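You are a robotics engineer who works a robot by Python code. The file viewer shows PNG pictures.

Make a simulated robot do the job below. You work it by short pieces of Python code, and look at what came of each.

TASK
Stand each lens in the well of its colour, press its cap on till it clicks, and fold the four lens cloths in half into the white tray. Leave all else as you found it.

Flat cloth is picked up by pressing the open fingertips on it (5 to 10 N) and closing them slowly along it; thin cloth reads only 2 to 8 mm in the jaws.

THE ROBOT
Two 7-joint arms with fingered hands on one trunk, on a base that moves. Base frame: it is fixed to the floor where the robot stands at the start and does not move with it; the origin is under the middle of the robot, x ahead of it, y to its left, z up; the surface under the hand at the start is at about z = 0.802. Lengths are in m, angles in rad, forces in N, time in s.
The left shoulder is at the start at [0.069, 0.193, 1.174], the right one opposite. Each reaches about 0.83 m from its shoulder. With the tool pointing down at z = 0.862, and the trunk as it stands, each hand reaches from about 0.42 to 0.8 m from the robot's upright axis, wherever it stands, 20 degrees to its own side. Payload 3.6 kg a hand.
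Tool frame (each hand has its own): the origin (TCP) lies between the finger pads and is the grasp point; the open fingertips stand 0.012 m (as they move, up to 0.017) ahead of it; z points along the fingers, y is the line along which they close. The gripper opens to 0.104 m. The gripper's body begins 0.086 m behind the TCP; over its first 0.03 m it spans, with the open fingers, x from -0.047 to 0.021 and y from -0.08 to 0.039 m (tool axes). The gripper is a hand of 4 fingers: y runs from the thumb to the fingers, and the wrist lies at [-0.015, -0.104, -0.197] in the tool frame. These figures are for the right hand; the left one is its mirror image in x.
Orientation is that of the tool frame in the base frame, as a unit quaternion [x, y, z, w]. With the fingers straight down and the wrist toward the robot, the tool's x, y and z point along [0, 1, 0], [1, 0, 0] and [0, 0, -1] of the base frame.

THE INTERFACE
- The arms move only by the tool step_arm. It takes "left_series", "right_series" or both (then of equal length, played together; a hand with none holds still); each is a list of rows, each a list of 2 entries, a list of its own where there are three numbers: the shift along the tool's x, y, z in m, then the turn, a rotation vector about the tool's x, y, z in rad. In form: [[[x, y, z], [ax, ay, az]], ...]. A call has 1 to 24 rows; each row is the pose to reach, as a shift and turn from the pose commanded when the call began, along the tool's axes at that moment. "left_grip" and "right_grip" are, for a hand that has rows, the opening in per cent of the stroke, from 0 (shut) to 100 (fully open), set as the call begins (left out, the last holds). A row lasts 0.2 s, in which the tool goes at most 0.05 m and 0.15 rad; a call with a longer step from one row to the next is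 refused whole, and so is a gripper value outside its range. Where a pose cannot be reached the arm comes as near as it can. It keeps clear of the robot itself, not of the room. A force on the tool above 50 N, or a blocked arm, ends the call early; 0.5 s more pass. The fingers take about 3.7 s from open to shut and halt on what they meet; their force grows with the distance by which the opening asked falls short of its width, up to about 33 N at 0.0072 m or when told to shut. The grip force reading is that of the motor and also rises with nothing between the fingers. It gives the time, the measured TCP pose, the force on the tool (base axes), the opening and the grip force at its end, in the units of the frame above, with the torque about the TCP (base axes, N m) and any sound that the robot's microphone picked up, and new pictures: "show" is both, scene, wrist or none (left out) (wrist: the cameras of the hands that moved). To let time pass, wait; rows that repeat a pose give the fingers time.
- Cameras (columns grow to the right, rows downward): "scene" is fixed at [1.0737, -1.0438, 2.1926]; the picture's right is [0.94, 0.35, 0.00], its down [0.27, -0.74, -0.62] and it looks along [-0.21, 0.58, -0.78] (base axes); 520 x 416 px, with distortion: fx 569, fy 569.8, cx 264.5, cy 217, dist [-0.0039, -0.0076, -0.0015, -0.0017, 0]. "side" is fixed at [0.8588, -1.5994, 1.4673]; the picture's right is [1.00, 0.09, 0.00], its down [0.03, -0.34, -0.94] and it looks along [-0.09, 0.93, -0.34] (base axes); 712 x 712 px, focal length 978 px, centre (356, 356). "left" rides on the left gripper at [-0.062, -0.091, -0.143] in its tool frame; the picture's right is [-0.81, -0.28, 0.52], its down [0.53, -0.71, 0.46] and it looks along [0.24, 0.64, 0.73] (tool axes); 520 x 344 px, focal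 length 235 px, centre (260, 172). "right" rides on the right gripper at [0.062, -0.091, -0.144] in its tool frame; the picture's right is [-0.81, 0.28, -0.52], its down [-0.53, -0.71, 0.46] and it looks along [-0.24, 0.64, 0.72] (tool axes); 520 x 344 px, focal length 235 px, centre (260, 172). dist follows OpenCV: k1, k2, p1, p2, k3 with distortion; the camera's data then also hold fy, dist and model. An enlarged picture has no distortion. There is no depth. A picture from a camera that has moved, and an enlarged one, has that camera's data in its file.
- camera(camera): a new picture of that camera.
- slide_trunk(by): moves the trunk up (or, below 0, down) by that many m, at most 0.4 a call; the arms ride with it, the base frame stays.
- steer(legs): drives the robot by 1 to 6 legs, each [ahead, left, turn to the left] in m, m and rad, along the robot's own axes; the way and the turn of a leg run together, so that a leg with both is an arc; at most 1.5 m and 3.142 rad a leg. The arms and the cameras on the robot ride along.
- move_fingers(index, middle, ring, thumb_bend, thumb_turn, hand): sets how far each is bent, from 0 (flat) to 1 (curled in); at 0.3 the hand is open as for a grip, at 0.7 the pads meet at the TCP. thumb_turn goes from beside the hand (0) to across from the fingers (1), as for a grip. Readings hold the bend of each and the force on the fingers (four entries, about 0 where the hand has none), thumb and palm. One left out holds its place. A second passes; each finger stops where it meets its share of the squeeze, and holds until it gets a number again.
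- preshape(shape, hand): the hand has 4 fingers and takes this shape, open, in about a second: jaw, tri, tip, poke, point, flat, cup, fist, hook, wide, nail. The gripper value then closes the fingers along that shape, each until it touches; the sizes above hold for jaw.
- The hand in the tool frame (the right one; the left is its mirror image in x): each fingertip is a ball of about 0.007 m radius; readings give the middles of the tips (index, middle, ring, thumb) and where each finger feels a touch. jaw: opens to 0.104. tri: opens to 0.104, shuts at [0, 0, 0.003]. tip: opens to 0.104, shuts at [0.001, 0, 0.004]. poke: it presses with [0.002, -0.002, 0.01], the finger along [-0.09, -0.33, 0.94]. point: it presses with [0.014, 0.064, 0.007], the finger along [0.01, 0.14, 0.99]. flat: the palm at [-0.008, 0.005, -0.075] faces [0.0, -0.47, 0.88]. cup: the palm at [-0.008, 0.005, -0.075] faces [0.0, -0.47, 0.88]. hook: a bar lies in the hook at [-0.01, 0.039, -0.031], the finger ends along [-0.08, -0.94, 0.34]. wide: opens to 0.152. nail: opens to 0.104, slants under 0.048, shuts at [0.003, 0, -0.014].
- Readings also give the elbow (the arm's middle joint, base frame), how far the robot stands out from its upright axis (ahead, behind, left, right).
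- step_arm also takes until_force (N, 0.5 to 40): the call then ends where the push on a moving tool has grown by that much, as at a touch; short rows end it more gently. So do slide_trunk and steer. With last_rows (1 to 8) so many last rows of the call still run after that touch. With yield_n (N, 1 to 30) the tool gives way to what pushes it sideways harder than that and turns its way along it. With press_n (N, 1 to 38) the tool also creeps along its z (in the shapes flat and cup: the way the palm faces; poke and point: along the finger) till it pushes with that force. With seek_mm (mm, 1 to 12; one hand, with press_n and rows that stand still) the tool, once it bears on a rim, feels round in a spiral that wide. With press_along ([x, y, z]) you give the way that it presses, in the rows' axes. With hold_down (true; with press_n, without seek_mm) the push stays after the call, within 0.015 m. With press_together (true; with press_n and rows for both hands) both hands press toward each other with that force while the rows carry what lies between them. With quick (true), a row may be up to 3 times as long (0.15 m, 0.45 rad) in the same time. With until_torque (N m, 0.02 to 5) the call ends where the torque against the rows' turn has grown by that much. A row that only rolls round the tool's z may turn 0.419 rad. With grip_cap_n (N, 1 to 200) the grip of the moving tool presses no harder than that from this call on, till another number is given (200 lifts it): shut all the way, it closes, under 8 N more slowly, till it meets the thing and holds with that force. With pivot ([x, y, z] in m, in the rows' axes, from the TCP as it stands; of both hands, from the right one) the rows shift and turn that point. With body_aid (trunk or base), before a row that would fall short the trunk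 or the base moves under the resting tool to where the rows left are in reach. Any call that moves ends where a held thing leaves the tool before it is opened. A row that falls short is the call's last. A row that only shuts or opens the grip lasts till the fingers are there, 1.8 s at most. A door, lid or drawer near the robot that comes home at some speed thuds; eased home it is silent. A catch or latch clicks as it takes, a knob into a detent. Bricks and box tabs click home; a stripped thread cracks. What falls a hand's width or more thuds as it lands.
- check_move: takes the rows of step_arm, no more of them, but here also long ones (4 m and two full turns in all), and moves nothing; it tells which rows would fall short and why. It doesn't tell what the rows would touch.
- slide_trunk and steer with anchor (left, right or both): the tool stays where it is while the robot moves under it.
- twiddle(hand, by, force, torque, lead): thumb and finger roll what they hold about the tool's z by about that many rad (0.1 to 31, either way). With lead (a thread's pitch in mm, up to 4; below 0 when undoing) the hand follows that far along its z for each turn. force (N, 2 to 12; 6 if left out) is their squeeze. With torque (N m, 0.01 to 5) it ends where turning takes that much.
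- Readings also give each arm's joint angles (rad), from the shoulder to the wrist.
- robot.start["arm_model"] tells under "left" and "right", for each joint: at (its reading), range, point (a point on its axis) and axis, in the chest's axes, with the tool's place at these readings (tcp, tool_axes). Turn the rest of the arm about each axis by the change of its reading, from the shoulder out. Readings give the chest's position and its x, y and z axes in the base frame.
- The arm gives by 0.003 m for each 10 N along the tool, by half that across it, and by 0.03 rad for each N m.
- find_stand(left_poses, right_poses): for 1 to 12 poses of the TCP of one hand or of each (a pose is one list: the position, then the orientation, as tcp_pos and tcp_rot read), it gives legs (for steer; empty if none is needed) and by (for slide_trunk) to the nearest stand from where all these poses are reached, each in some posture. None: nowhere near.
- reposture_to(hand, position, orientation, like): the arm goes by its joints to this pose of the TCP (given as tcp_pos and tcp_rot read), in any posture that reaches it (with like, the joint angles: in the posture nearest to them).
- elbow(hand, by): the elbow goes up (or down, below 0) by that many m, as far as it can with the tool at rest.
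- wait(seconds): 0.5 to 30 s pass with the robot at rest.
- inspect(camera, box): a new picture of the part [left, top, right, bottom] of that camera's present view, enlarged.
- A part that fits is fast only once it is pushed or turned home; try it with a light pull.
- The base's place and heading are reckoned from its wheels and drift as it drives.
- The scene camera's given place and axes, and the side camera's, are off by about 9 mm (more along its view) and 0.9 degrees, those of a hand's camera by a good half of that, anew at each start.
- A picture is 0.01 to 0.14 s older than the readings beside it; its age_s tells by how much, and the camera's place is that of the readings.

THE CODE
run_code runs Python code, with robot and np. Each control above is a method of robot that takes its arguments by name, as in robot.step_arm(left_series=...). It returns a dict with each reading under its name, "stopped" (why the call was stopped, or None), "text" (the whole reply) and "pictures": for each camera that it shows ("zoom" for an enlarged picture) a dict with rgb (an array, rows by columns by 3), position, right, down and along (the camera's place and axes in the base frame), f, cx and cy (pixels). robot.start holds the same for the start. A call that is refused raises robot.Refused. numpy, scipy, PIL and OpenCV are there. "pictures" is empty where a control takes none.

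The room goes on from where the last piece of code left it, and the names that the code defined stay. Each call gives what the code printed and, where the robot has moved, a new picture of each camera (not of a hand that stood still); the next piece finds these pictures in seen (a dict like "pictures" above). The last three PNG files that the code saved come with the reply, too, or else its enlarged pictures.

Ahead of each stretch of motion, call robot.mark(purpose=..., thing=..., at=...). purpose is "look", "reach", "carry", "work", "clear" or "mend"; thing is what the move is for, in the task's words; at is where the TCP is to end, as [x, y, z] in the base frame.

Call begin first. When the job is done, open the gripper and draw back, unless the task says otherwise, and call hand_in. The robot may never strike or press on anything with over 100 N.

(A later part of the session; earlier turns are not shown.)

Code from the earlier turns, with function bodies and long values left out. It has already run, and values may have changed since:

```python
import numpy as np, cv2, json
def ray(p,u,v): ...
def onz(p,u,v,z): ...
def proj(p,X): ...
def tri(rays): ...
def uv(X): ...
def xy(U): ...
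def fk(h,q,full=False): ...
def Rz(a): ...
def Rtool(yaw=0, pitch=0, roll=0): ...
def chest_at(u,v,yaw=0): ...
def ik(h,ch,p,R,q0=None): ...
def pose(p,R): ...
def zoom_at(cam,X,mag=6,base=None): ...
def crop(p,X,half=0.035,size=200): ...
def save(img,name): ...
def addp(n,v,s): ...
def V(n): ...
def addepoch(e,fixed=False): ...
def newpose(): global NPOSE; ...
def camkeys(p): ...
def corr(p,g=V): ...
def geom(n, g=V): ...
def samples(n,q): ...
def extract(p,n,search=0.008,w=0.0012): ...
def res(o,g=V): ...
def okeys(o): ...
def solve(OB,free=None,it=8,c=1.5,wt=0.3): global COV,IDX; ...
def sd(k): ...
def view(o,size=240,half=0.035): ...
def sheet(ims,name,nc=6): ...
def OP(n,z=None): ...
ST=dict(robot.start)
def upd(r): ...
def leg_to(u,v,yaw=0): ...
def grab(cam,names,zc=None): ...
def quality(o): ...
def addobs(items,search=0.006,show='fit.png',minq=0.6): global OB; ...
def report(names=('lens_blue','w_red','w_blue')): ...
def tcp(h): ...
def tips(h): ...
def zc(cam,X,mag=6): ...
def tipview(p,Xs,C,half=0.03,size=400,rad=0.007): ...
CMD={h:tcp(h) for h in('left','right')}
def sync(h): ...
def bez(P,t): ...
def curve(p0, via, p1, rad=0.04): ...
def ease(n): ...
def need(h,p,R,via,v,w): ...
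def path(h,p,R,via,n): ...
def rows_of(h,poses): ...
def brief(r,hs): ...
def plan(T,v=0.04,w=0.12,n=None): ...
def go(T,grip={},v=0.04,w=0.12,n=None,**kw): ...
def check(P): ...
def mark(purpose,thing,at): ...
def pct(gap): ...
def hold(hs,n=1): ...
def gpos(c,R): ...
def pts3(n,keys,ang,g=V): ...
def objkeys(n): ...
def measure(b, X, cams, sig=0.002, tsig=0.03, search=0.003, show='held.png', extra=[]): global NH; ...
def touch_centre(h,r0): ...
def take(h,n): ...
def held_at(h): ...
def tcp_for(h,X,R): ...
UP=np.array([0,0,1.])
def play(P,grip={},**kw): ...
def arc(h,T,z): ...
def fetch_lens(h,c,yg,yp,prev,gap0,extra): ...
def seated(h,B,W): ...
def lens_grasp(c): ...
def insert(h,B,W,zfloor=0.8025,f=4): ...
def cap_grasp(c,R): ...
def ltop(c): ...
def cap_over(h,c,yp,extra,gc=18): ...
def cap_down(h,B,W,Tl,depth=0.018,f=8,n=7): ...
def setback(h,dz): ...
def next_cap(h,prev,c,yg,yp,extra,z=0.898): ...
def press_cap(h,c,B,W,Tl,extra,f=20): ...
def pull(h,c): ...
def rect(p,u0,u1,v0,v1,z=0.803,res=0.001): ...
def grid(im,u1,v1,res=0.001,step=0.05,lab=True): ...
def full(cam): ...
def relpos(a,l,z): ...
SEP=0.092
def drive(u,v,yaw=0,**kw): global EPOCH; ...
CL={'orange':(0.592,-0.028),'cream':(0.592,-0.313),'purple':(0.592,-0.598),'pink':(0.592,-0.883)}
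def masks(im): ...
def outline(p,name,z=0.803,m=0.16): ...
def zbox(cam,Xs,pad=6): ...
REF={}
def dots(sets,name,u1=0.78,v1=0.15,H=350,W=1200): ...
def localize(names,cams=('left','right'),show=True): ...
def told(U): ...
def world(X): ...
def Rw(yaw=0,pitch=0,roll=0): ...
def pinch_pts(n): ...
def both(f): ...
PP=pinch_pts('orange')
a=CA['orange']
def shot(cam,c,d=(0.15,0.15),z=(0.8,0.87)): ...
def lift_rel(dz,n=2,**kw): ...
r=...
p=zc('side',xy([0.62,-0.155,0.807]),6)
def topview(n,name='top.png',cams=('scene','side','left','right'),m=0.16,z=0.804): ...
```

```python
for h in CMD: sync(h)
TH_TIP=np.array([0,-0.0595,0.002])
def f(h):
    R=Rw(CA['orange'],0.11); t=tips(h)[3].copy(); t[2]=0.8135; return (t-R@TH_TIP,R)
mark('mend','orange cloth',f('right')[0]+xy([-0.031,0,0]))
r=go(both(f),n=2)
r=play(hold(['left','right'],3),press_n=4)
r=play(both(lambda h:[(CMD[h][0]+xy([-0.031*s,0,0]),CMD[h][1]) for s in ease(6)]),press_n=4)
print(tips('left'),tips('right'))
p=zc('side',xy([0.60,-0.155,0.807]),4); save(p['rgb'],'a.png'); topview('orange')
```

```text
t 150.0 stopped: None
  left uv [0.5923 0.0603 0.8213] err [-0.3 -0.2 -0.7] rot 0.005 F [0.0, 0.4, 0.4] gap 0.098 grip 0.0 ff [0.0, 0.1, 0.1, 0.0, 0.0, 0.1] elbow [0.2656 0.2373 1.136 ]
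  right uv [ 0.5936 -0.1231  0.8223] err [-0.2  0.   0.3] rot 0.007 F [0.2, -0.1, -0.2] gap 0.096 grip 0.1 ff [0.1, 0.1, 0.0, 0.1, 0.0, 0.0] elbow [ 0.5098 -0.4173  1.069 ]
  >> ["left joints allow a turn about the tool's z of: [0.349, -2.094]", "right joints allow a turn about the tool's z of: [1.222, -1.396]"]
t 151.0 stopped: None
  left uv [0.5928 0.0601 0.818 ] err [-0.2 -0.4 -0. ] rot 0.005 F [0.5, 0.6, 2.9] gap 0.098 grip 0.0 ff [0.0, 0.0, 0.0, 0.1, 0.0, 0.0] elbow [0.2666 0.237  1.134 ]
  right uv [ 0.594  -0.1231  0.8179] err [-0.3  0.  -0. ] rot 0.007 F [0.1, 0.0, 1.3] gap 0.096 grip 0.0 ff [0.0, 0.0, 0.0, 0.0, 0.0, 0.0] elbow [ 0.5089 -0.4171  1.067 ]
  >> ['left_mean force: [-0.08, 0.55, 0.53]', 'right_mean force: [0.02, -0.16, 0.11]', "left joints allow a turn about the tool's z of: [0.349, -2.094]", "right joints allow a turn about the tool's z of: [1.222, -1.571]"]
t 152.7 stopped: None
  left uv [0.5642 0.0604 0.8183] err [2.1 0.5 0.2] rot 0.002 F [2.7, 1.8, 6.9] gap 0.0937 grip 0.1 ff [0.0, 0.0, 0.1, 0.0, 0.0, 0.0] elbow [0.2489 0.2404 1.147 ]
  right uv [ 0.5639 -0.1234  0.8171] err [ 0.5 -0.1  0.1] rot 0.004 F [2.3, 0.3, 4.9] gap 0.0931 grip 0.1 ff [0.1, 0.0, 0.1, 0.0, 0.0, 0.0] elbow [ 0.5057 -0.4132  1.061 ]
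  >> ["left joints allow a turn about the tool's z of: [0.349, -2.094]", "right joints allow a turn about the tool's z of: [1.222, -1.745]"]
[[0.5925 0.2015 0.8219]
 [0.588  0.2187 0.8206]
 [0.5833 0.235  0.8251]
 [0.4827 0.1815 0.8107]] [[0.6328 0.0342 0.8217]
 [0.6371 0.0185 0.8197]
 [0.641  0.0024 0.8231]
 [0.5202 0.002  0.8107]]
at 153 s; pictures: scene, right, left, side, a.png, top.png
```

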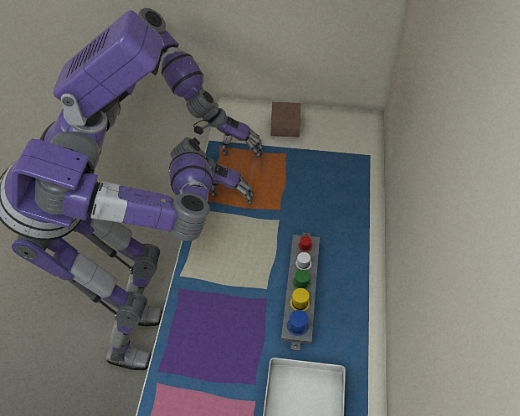

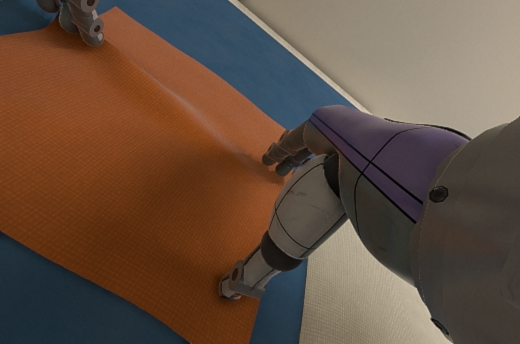

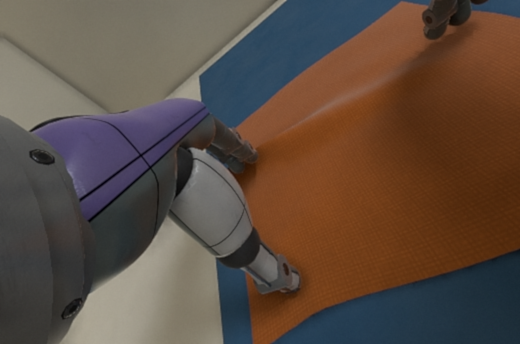

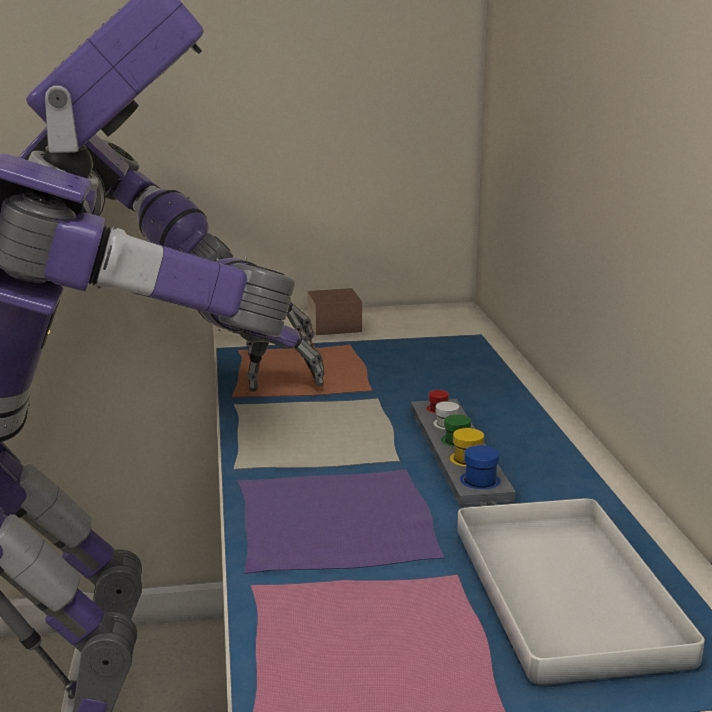

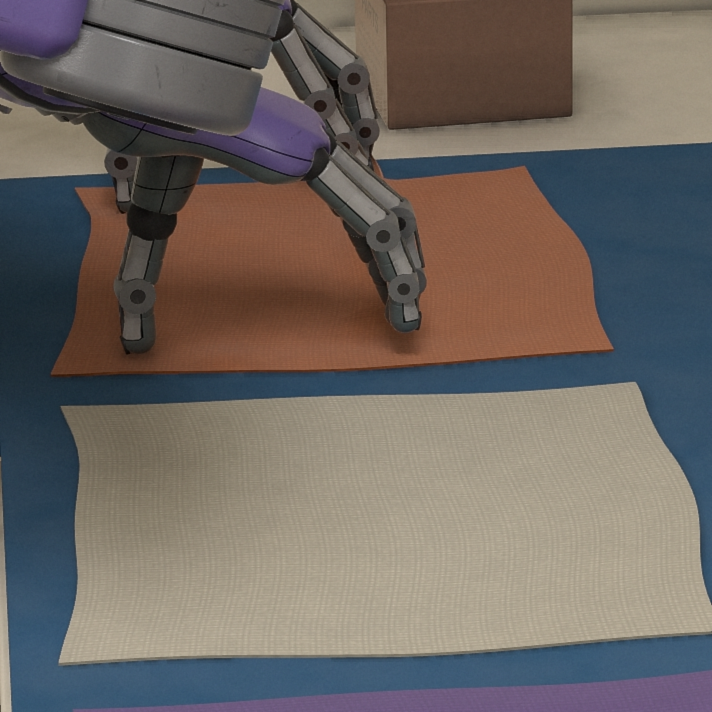

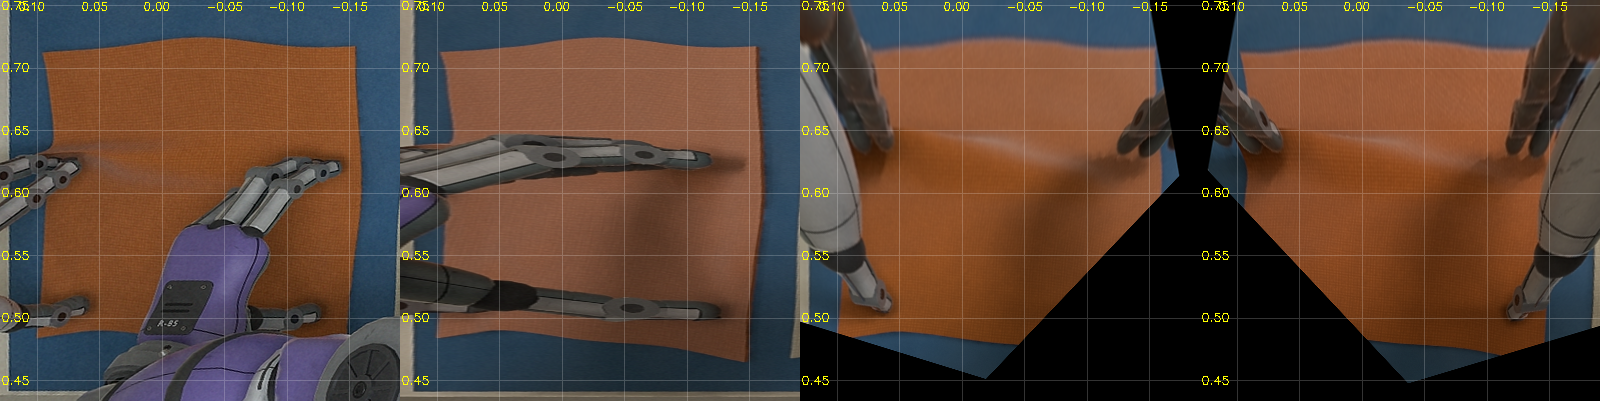

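```python
print({k:ST[k] for k in ST if 'torque' in k or 'bend' in k})
ims=[]
for cam,X,mag in(('left',world(tips('left')[3]),3),('right',world(tips('right')[3]),3),('right',world(tips('left')[1]),4),('scene',xy([0.6,0.07,0.81]),6)):
    p=zc(cam,X,mag); ims.append(cv2.resize((255*(p['rgb']/255.)**0.7).astype(np.uint8),(780,516 if cam!='scene' else 624))[:516])
sheet(ims,'a.png',2)
p=zc('side',world(tips('right')[3]),6); save(tipview(p,[world(tips('right')[3])],world(tips('right')[3]),0.025,700),'b.png')
```

```text
{'left_ft_torque': [-0.11, 0.29, -0.09], 'left_bend': [0.3, 0.3, 0.3, 0.38, 0.98], 'right_ft_torque': [-0.07, 0.26, 0.02], 'right_bend': [0.31, 0.3, 0.3, 0.38, 0.97]}
at 157 s; pictures: a.png, b.png
```

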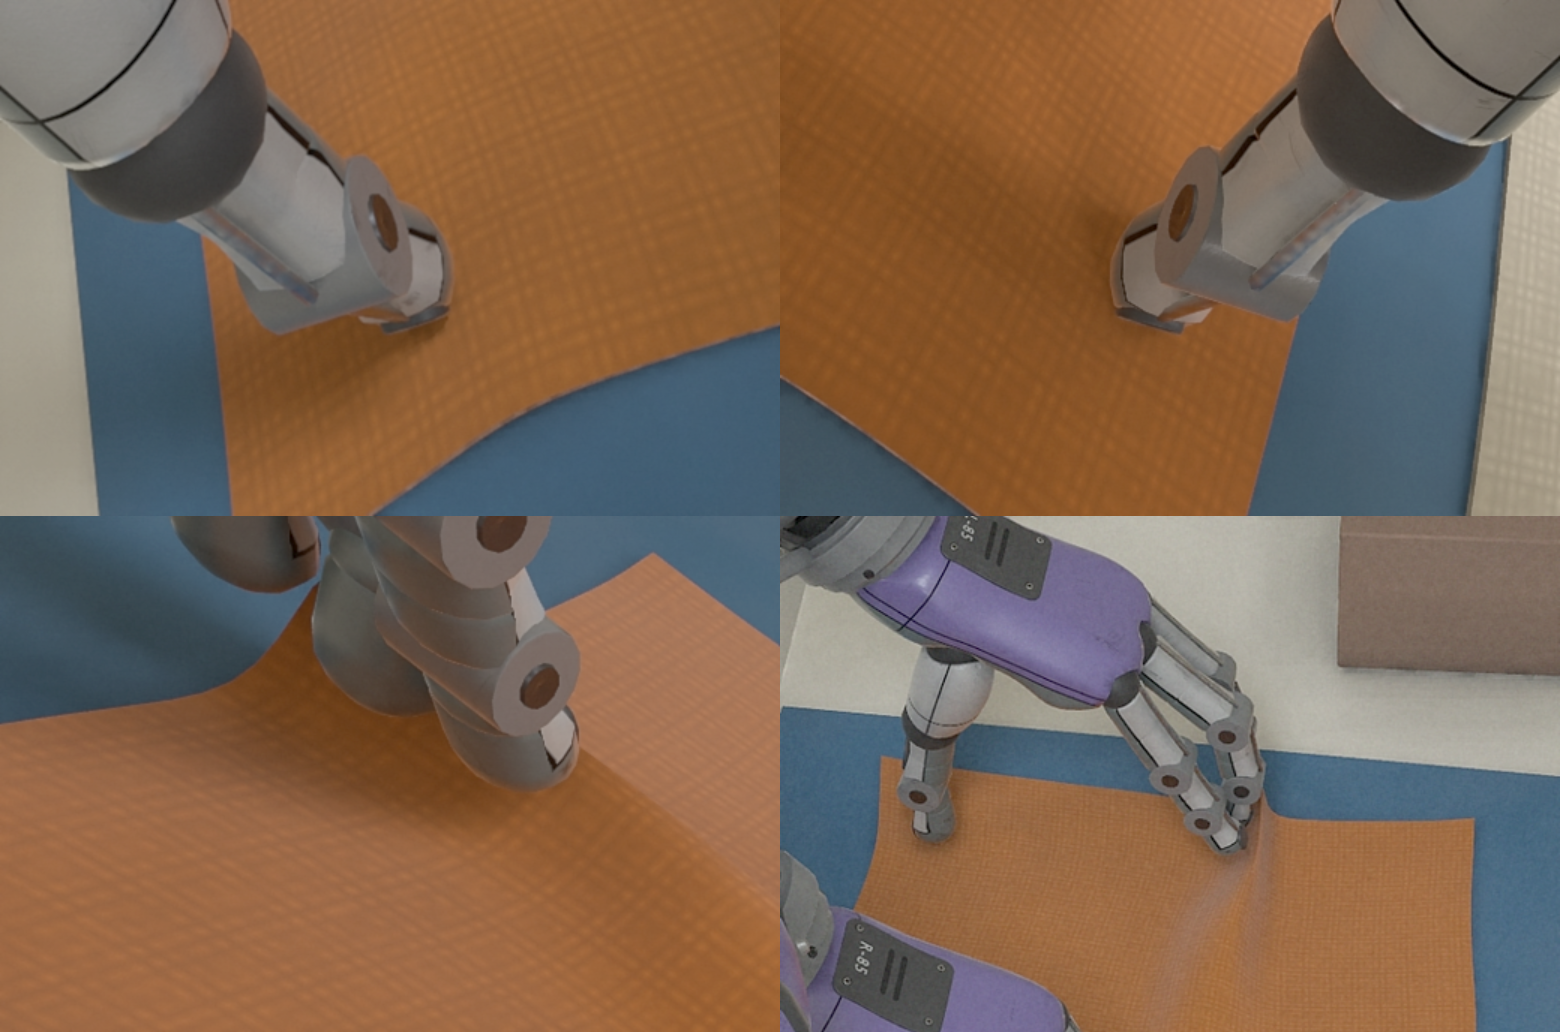

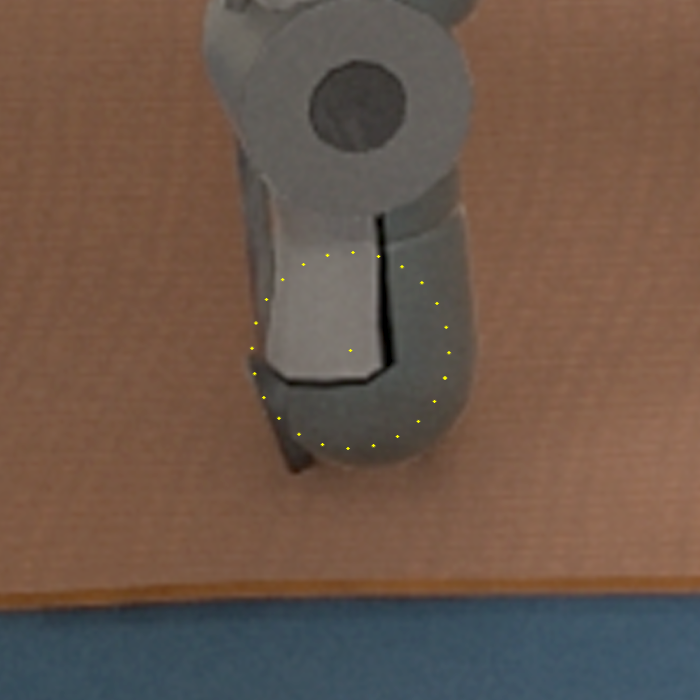

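```python
PP={'left':np.array([0.5995,0.058]),'right':np.array([0.5915,-0.1226])}
def f(h):
    T=told([*PP[h],0.819]); p=CMD[h][0]; return (T,Rw(CA['orange'],0.0),[np.r_[p[:2],0.846],np.r_[T[:2],0.846]])
mark('reach','orange cloth',f('right')[0])
r=go(both(f),{'left':100,'right':100},v=0.02)
T0={h:(np.array(r[h+'_wrist_force']),np.array(r[h+'_ft_torque'])) for h in CMD}
def cop():
    for h in CMD:
        F=np.array(ST[h+'_wrist_force'])-T0[h][0]; M=np.array(ST[h+'_ft_torque'])-T0[h][1]; Fu=uv(F); Mu=uv(M)
        print(h,'F',Fu,'centre of push ahead of TCP %.3f left %.3f'%((-Mu[1]-0.011*Fu[0])/Fu[2],(Mu[0]-0.011*Fu[1])/Fu[2]),'tips z',tips(h)[:,2],'y',np.array(ST[h+'_fingertips'])[:,1])
r=play(hold(['left','right'],6),press_n=7); cop()
```

```text
t 158.7 stopped: None
  left uv [0.6012 0.0565 0.8164] err [ 0.5 -0.2 -2.6] rot 0.006 F [-0.3, -0.1, 0.5] gap 0.099 grip 0.1 ff [0.0, 0.0, 0.0, 0.0, 0.0, 0.0] elbow [0.2821 0.2332 1.124 ]
  right uv [ 0.5932 -0.1238  0.8176] err [ 0.8  0.2 -1.4] rot 0.006 F [-0.1, -0.2, -0.3] gap 0.1016 grip 0.1 ff [0.0, 0.0, 0.0, 0.0, 0.0, 0.0] elbow [ 0.5096 -0.4224  1.068 ]
  >> ["left joints allow a turn about the tool's z of: [0.349, -2.269]", "right joints allow a turn about the tool's z of: [1.222, -1.222]"]
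t 160.2 stopped: None
  left uv [0.6017 0.0565 0.813 ] err [ 1.  -0.1  0. ] rot 0.013 F [-1.8, 0.2, 7.2] gap 0.0987 grip 0.0 ff [0.0, 0.0, 0.0, 0.0, 0.1, 0.1] elbow [0.2828 0.232  1.122 ]
  right uv [ 0.5922 -0.1235  0.8128] err [-0.3  0.2  0. ] rot 0.011 F [-0.8, -1.0, 7.5] gap 0.1007 grip 0.1 ff [0.0, 0.0, 0.1, 0.0, 0.1, 0.0] elbow [ 0.5089 -0.4212  1.066 ]
  >> ['left_mean force: [-1.2, 0.19, 4.79]', 'right_mean force: [-0.61, -0.54, 4.53]', "left joints allow a turn about the tool's z of: [0.349, -2.269]", "right joints allow a turn about the tool's z of: [1.222, -1.222]"]
left F [-1.3844  0.6507  6.7   ] centre of push ahead of TCP 0.051 left 0.005 tips z [0.811  0.8097 0.8142 0.8114] y [ 0.0594  0.0589  0.0586 -0.06  ]
right F [-0.8713 -0.6089  7.8   ] centre of push ahead of TCP 0.036 left -0.012 tips z [0.8117 0.8103 0.813  0.8095] y [ 0.0588  0.0582  0.0596 -0.059 ]
at 160 s; pictures: scene, right, left, side
```

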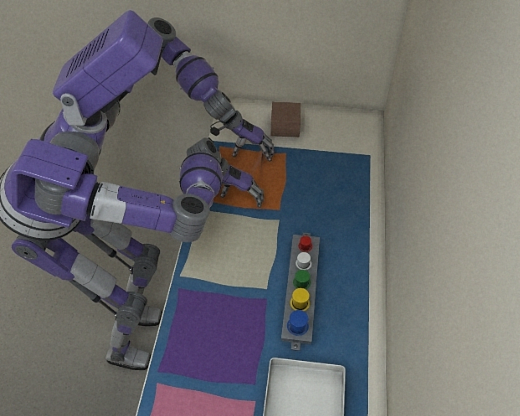

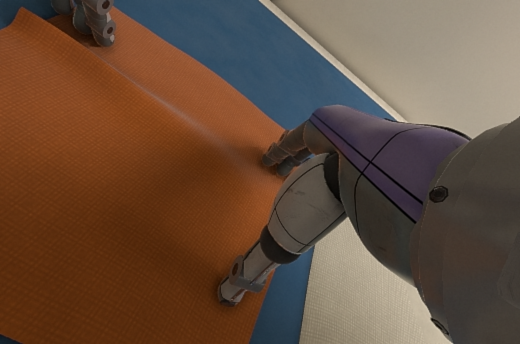

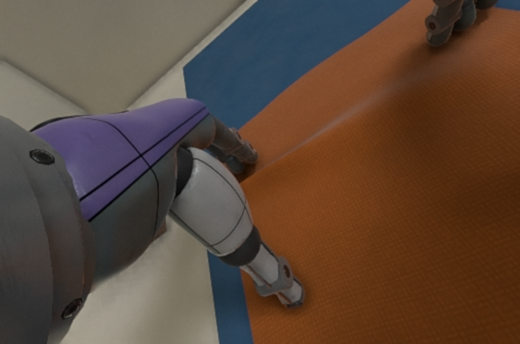

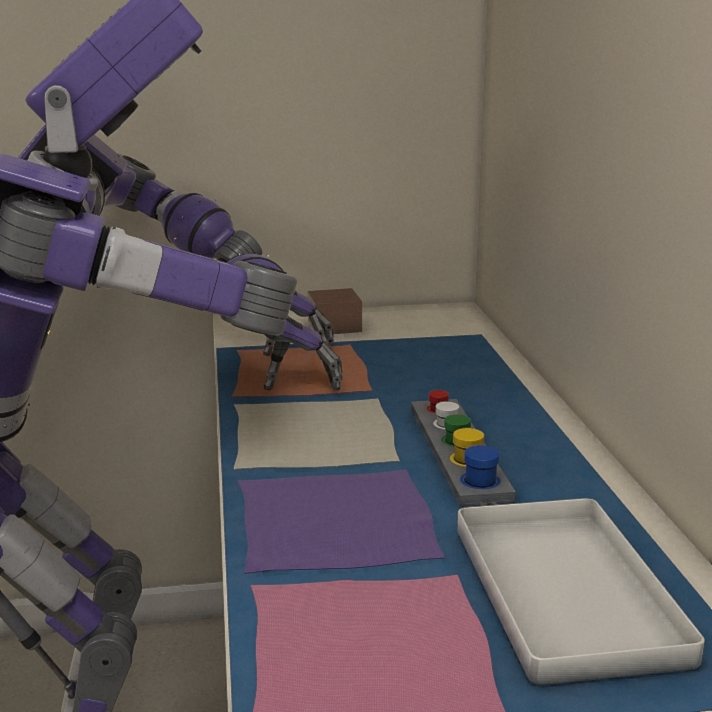

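```python
mark('work','orange cloth',tcp('right')[0])
PIT={'left':0.018,'right':0.013}
r=play(both(lambda h:[(CMD[h][0],Rw(CA['orange'],PIT[h]))]*3),press_n=7); cop()
for g in(90,80,70):
    r=play(hold(['left','right'],2),{'left':g,'right':g},press_n=7); cop()
p=zc('side',xy([0.60,-0.155,0.807]),4); save(p['rgb'],'a.png'); topview('orange')
```

```text
t 161.0 stopped: None
  left uv [0.6017 0.0566 0.8129] err [1. 0. 0.] rot 0.005 F [-1.5, -0.3, 7.2] gap 0.098 grip 0.0 ff [0.0, 0.0, 0.0, 0.0, 0.0, 0.0] elbow [0.2819 0.2322 1.123 ]
  right uv [ 0.592  -0.1236  0.8132] err [-0.4  0.1 -0. ] rot 0.004 F [-0.6, -1.2, 6.1] gap 0.1016 grip 0.0 ff [0.0, 0.1, 0.1, 0.0, 0.0, 0.0] elbow [ 0.5091 -0.4203  1.066 ]
  >> ['left_mean force: [-0.83, -0.42, 7.45]', 'right_mean force: [-0.63, -1.04, 6.05]', "left joints allow a turn about the tool's z of: [0.349, -2.269]", "right joints allow a turn about the tool's z of: [1.222, -1.222]"]
left F [-1.213   0.0934  6.7   ] centre of push ahead of TCP 0.036 left -0.001 tips z [0.8115 0.8101 0.8147 0.8107] y [ 0.0594  0.0589  0.0586 -0.06  ]
right F [-0.7251 -0.851   6.4   ] centre of push ahead of TCP 0.040 left -0.006 tips z [0.8125 0.8104 0.8139 0.8095] y [ 0.0588  0.0591  0.0596 -0.059 ]
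t 162.1 stopped: None
  left uv [0.5998 0.0566 0.8147] err [-0.7 -0.4 -0. ] rot 0.008 F [-1.5, -0.5, 7.5] gap 0.0884 grip 3.5 ff [0.0, 0.0, 0.0, 0.1, 0.0, 0.1] elbow [0.2821 0.2332 1.1241]
  right uv [ 0.5912 -0.1227  0.8143] err [-1.4  0.8 -0. ] rot 0.010 F [-1.1, -0.3, 10.0] gap 0.0865 grip 2.4 ff [0.1, 0.1, 0.1, 0.0, 0.3, 0.0] elbow [ 0.5089 -0.4212  1.066 ]
  >> ['left_mean force: [-3.56, -0.36, 11.04]', 'right_mean force: [-1.8, -0.7, 9.9]', "left joints allow a turn about the tool's z of: [0.349, -2.269]", "right joints allow a turn about the tool's z of: [1.222, -1.222]"]
left F [-1.2609 -0.1008  7.    ] centre of push ahead of TCP -0.023 left -0.005 tips z [0.8089 0.8116 0.8151 0.8109] y [ 0.048   0.0528  0.0502 -0.0442]
right F [-0.9948  0.1426 10.3   ] centre of push ahead of TCP -0.010 left -0.004 tips z [0.809  0.8101 0.8145 0.809 ] y [ 0.042   0.0498  0.0447 -0.046 ]
t 163.2 stopped: None
  left uv [0.601  0.0561 0.814 ] err [ 0.4 -0.6  0. ] rot 0.004 F [0.7, 0.1, 4.0] gap 0.0502 grip 2.2 ff [0.0, 0.0, 0.0, 0.0, 0.0, 0.0] elbow [0.2809 0.2325 1.123 ]
  right uv [ 0.5917 -0.1233  0.8139] err [-0.8  0.3 -0. ] rot 0.008 F [-0.6, 0.0, 6.0] gap 0.0805 grip 0.8 ff [0.0, 0.0, 0.0, 0.0, 0.0, 0.0] elbow [ 0.5089 -0.4212  1.066 ]
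  >> ['left_mean force: [-0.57, 0.09, 5.91]', 'right_mean force: [-1.02, 0.13, 6.39]', "left joints allow a turn about the tool's z of: [0.349, -2.269]", "right joints allow a turn about the tool's z of: [1.222, -1.222]"]
left F [ 1.0188 -0.0455  3.5   ] centre of push ahead of TCP -0.026 left -0.021 tips z [0.8103 0.8121 0.815  0.8118] y [ 0.034   0.0376  0.034  -0.0234]
right F [-0.4375  0.314   6.3   ] centre of push ahead of TCP -0.013 left 0.001 tips z [0.8097 0.811  0.814  0.8098] y [ 0.0401  0.0478  0.0406 -0.0483]
t 164.7 stopped: None
  left uv [0.5985 0.0566 0.8146] err [-2.  -0.7 -0. ] rot 0.007 F [-6.1, -1.6, 9.5] gap 0.0581 grip 11.5 ff [0.0, 0.0, 0.0, 0.0, 0.0, 0.0] elbow [0.2811 0.2334 1.124 ]
  right uv [ 0.5927 -0.1231  0.8139] err [0.1 0.7 0. ] rot 0.007 F [3.4, 1.0, 4.7] gap 0.0363 grip 0.9 ff [0.0, 0.0, 0.0, 0.0, 0.0, 0.0] elbow [ 0.5091 -0.4203  1.066 ]
  >> ['left_mean force: [-0.28, 0.11, 6.54]', 'right_mean force: [2.66, 1.14, 4.6]', "left joints allow a turn about the tool's z of: [0.349, -2.269]", "right joints allow a turn about the tool's z of: [1.222, -1.222]"]
left F [-5.9905 -0.0664  9.    ] centre of push ahead of TCP -0.043 left -0.001 tips z [0.811  0.8124 0.8153 0.8114] y [ 0.0313  0.0376  0.0394 -0.0367]
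right F [3.6856 0.3263 5.    ] centre of push ahead of TCP -0.012 left 0.002 tips z [0.8111 0.8103 0.8135 0.8116] y [ 0.0211  0.0294  0.0195 -0.0215]
at 165 s; pictures: scene, right, left, side, a.png, top.png
```

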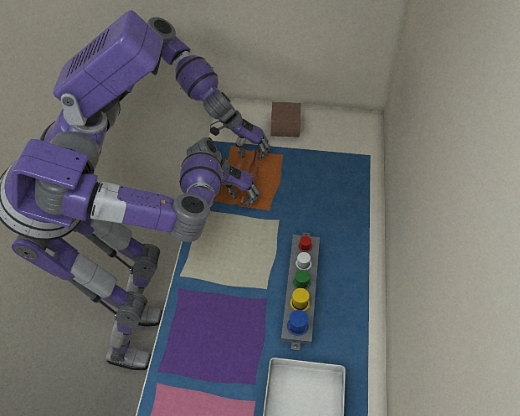

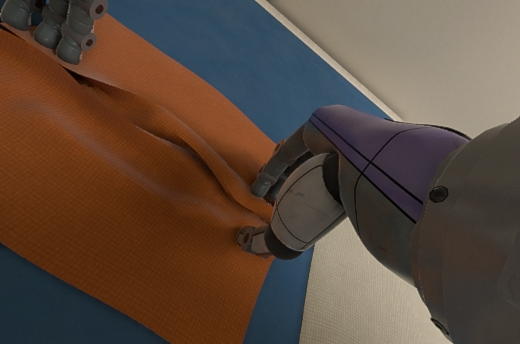

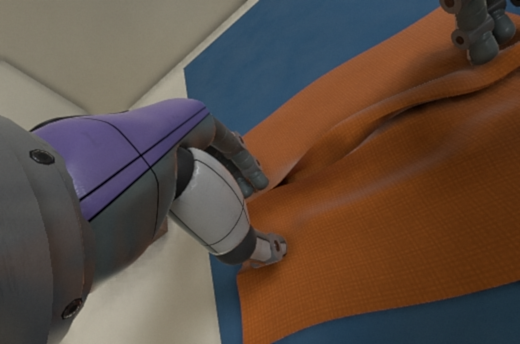

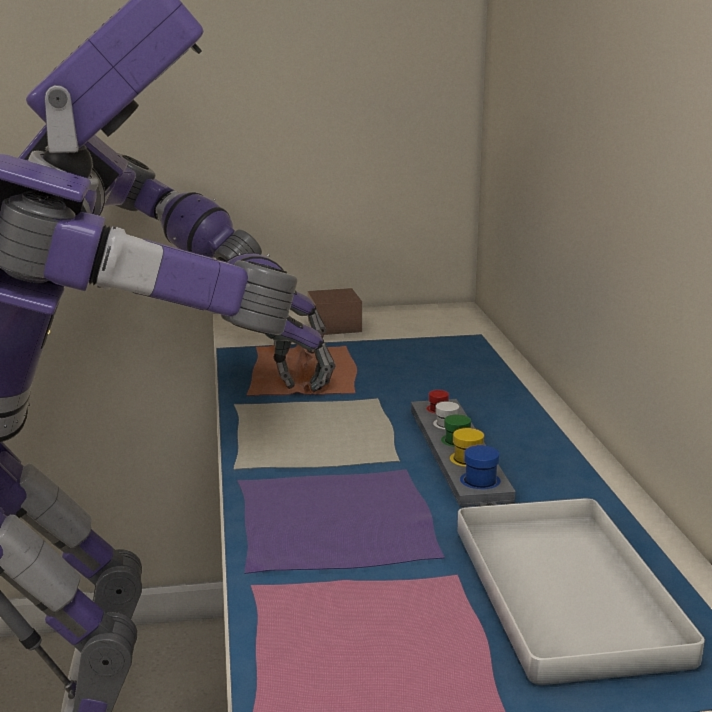

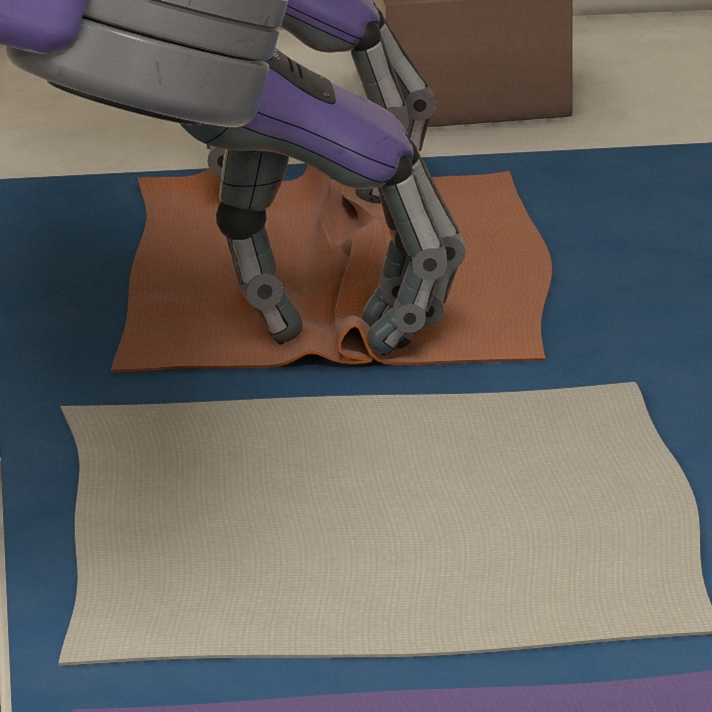

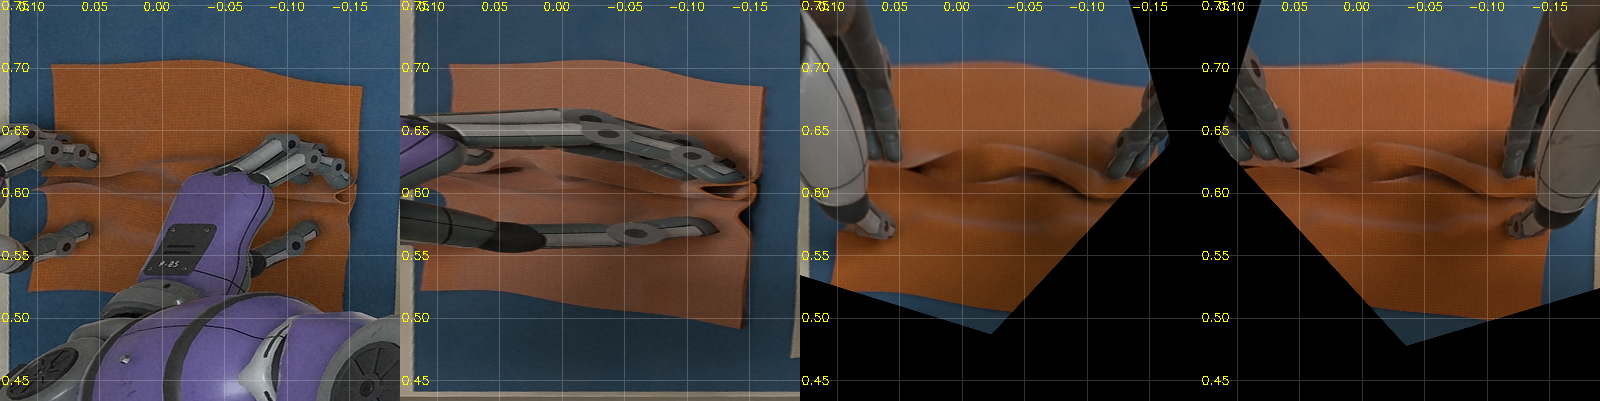

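```python
mark('mend','orange cloth',tcp('right')[0])
r=play(both(lambda h:[(CMD[h][0],Rw(CA['orange'],0.008))]*12),{'left':100,'right':100},press_n=6); cop()
p=zc('side',xy([0.60,-0.155,0.807]),4); save(p['rgb'],'a.png'); topview('orange')
```

```text
t 168.4 stopped: None
  left uv [0.6021 0.0568 0.8131] err [1.4 0.3 0. ] rot 0.010 F [1.2, 1.0, 5.9] gap 0.096 grip 0.0 ff [0.1, 0.0, 0.1, 0.0, 0.0, 0.0] elbow [0.2828 0.232  1.122 ]
  right uv [ 0.5928 -0.1228  0.8129] err [0.2 1.  0. ] rot 0.009 F [0.3, 1.0, 7.5] gap 0.0957 grip 0.2 ff [0.0, 0.1, 0.1, 0.0, 0.0, 0.0] elbow [ 0.5089 -0.4212  1.066 ]
  >> ['left_mean force: [-0.2, 0.47, 4.97]', 'right_mean force: [-0.93, 0.44, 6.23]', "left joints allow a turn about the tool's z of: [0.349, -2.269]", "right joints allow a turn about the tool's z of: [1.222, -1.222]"]
left F [1.7199 0.7085 5.4   ] centre of push ahead of TCP 0.022 left -0.008 tips z [0.8116 0.8097 0.814  0.8106] y [ 0.0573  0.0586  0.0595 -0.0568]
right F [0.6759 1.0692 7.8   ] centre of push ahead of TCP 0.013 left -0.005 tips z [0.8108 0.8095 0.8131 0.8097] y [ 0.0565  0.061   0.0591 -0.0582]
at 169 s; pictures: scene, right, left, side, a.png, top.png
```

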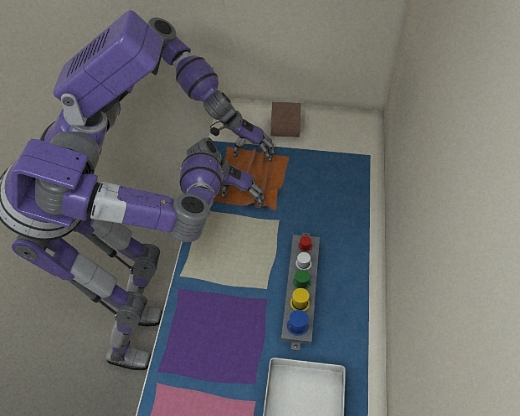

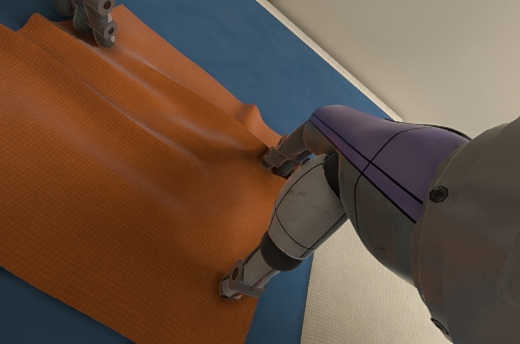

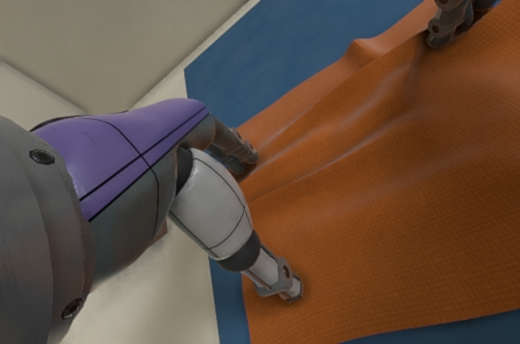

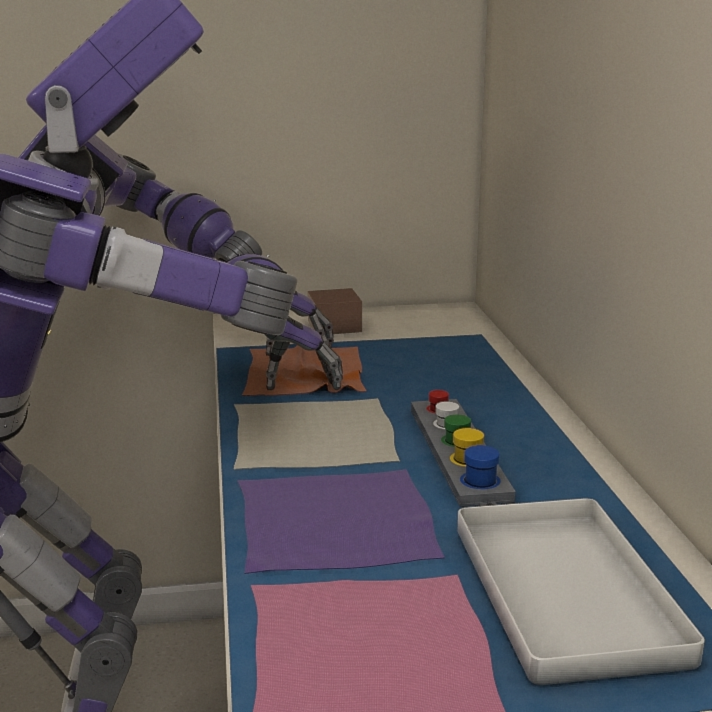

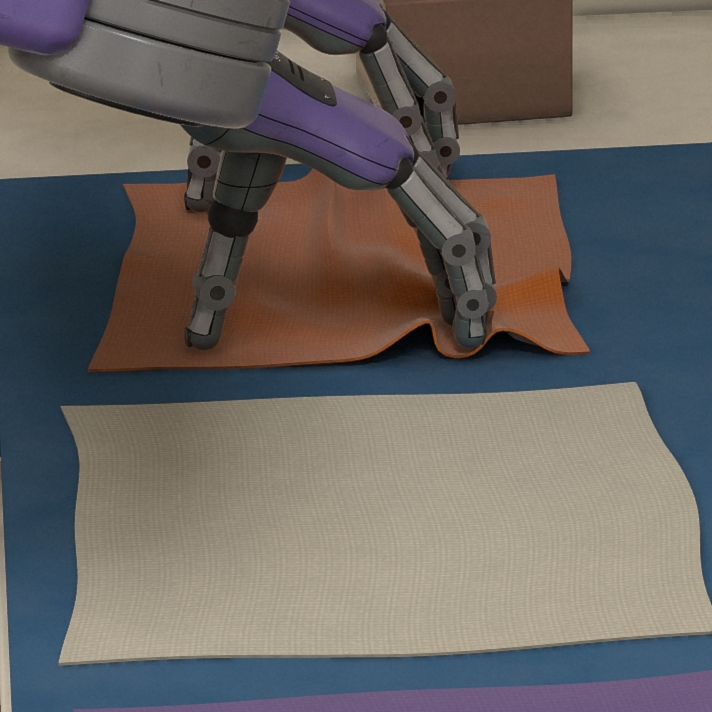

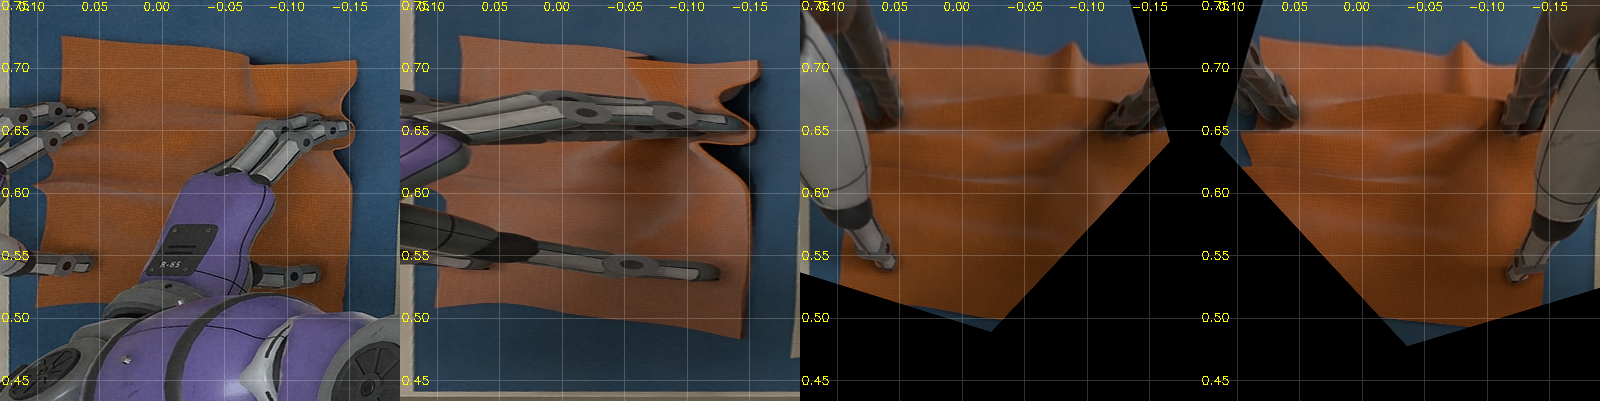

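```python
FT=np.array([0,0.059,0.004]); DR={'left':[0.036,0.008,0],'right':[0.025,-0.006,0]}
def f(h):
    p,R=CMD[h]; t=p+R@FT; R2=Rw(CA['orange'],-0.05); p2=t-R2@FT
    return [(p2,R2)]+[(p2+xy(DR[h])*s,R2) for s in ease(8)]
mark('mend','orange cloth',f('right')[-1][0])
r=play(both(f),press_n=5); cop()
p=zc('side',xy([0.61,-0.155,0.807]),4); save(p['rgb'],'a.png'); CL['o2']=(0.61,-0.03); topview('o2')
```

```text
t 171.5 stopped: None
  left uv [0.6367 0.0646 0.8153] err [-0.1 -0.2  0. ] rot 0.007 F [-0.5, -0.1, 1.2] gap 0.104 grip 0.1 ff [0.0, 0.1, 0.0, 0.0, 0.0, 0.0] elbow [0.3086 0.2236 1.11  ]
  right uv [ 0.6159 -0.1275  0.8169] err [-2.3  1.8  0.1] rot 0.013 F [-4.3, 0.3, 5.6] gap 0.104 grip 0.2 ff [0.1, 0.0, 0.0, 0.1, 0.0, 0.0] elbow [ 0.5125 -0.4273  1.074 ]
  >> ["left joints allow a turn about the tool's z of: [3.316, -2.443]", "right joints allow a turn about the tool's z of: [1.047, -1.222]"]
left F [-0.1942  0.0479  0.7   ] centre of push ahead of TCP 0.055 left -0.087 tips z [0.8103 0.8102 0.8126 0.8162] y [ 0.0573  0.0672  0.0595 -0.0583]
right F [-3.9578  1.4919  5.9   ] centre of push ahead of TCP 0.052 left -0.012 tips z [0.811  0.8103 0.8153 0.8173] y [ 0.0602  0.0589  0.0602 -0.0601]
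at 172 s; pictures: scene, right, left, side, a.png, top.png
```

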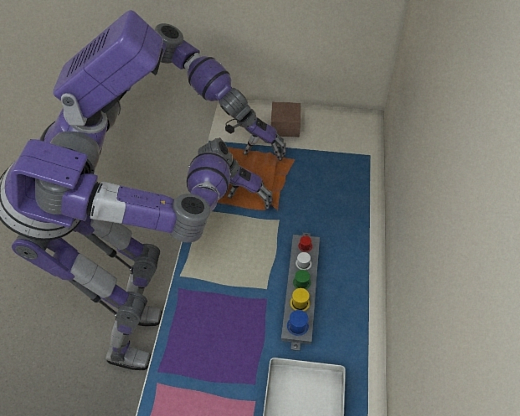

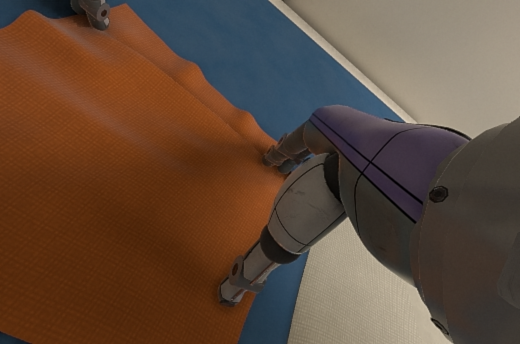

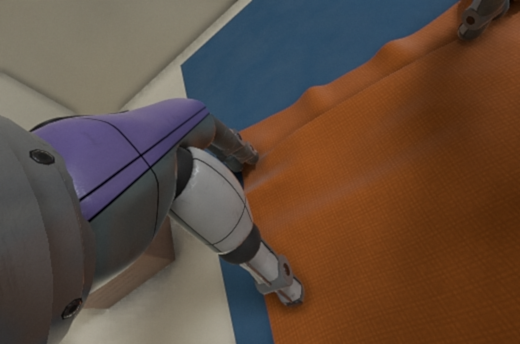

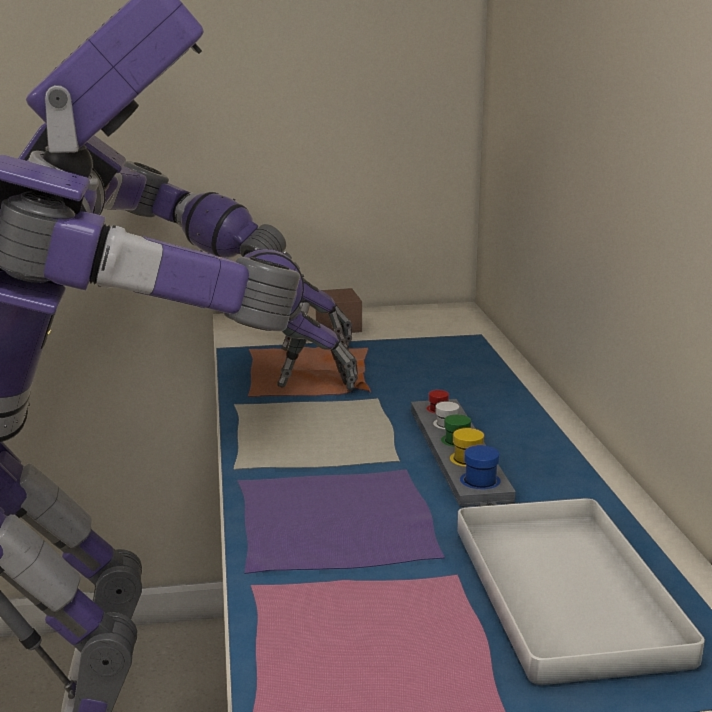

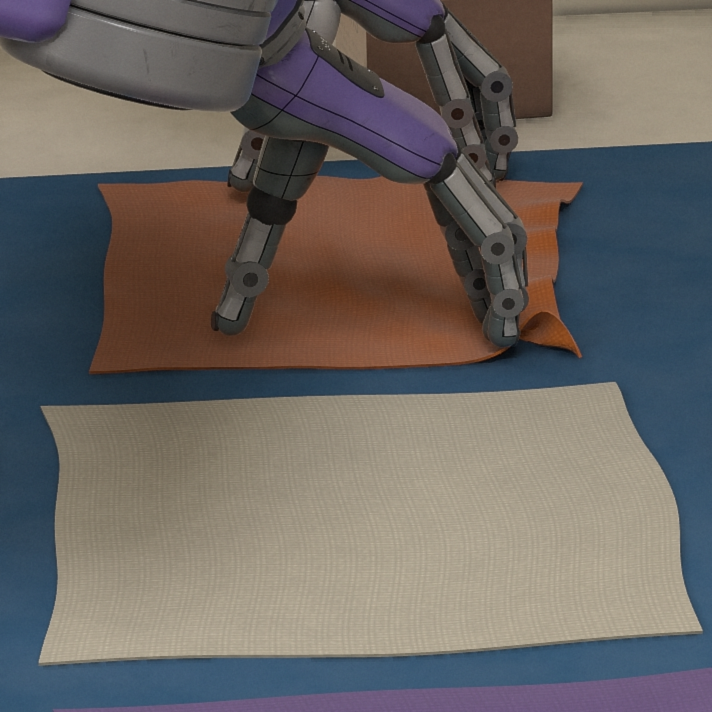

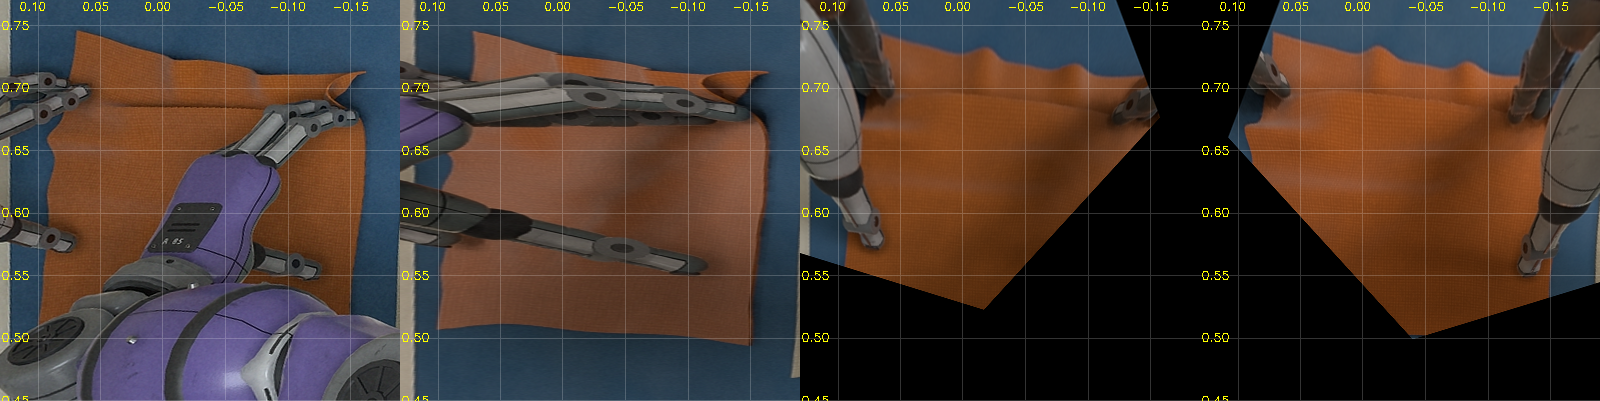

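```python
lift_rel(0.022,2)
PP={'left':np.array([0.6305,0.053]),'right':np.array([0.6225,-0.125])}; a=-0.045
def f(h):
    T=told([*PP[h],0.820]); p=CMD[h][0]; return (T,Rw(a,0.002),[np.r_[T[:2],p[2]+0.003]])
mark('reach','orange cloth',f('right')[0])
r=go(both(f),{'left':pct(0.047),'right':pct(0.047)},n=10)
T0={h:(np.array(r[h+'_wrist_force']),np.array(r[h+'_ft_torque'])) for h in CMD}
r=play(hold(['left','right'],6),press_n=7); cop()
topview('o2')
```

```text
t 173.0 stopped: None
  left uv [0.6367 0.065  0.8362] err [-0.2  0.2  0. ] rot 0.006 F [0.0, 0.3, 0.2] gap 0.1016 grip 0.1 ff [0.0, 0.0, 0.0, 0.0, 0.0, 0.0] elbow [0.3049 0.2255 1.118 ]
  right uv [ 0.6179 -0.1298  0.8363] err [0.2 0.1 0. ] rot 0.004 F [0.3, -0.1, -0.1] gap 0.1033 grip 0.1 ff [0.0, 0.0, 0.0, 0.1, 0.1, 0.0] elbow [ 0.5159 -0.4302  1.085 ]
  >> ["left joints allow a turn about the tool's z of: [3.316, -2.443]", "right joints allow a turn about the tool's z of: [1.047, -1.222]"]
t 175.3 stopped: None
  left uv [0.6322 0.0516 0.8203] err [ 0.5 -0.   0.3] rot 0.002 F [0.0, 0.3, 0.3] gap 0.0465 grip 0.0 ff [0.0, 0.0, 0.0, 0.1, 0.0, 0.0] elbow [0.3018 0.2252 1.112 ]
  right uv [ 0.6233 -0.1262  0.8202] err [-0.1  0.1  0.2] rot 0.002 F [0.0, -0.3, -0.3] gap 0.0462 grip 0.0 ff [0.0, 0.0, 0.0, 0.0, 0.1, 0.1] elbow [ 0.5115 -0.4188  1.075 ]
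  >> ["left joints allow a turn about the tool's z of: [0.349, -2.269]", "right joints allow a turn about the tool's z of: [1.047, -1.222]"]
t 176.9 stopped: None
  left uv [0.6324 0.052  0.8142] err [0.6 0.4 0. ] rot 0.005 F [-0.6, 1.2, 7.5] gap 0.0475 grip 0.0 ff [0.1, 0.0, 0.1, 0.0, 0.0, 0.0] elbow [0.3027 0.225  1.109 ]
  right uv [ 0.6232 -0.1258  0.8143] err [-0.3  0.4 -0. ] rot 0.002 F [0.6, -0.6, 6.4] gap 0.0472 grip 0.0 ff [0.1, 0.0, 0.1, 0.0, 0.0, 0.0] elbow [ 0.5108 -0.4176  1.072 ]
  >> ['left_mean force: [-0.36, 0.92, 4.03]', 'right_mean force: [0.26, -0.58, 4.53]', "left joints allow a turn about the tool's z of: [0.349, -2.443]", "right joints allow a turn about the tool's z of: [1.047, -1.222]"]
left F [-0.3668  1.0176  7.2   ] centre of push ahead of TCP 0.017 left 0.003 tips z [0.8103 0.8104 0.8146 0.8109] y [ 0.0299  0.0304  0.0311 -0.0322]
right F [ 0.5106 -0.435   6.7   ] centre of push ahead of TCP -0.021 left -0.007 tips z [0.8105 0.8099 0.8145 0.8111] y [ 0.0296  0.0303  0.0312 -0.0325]
at 177 s; pictures: scene, right, left, side, top.png
```

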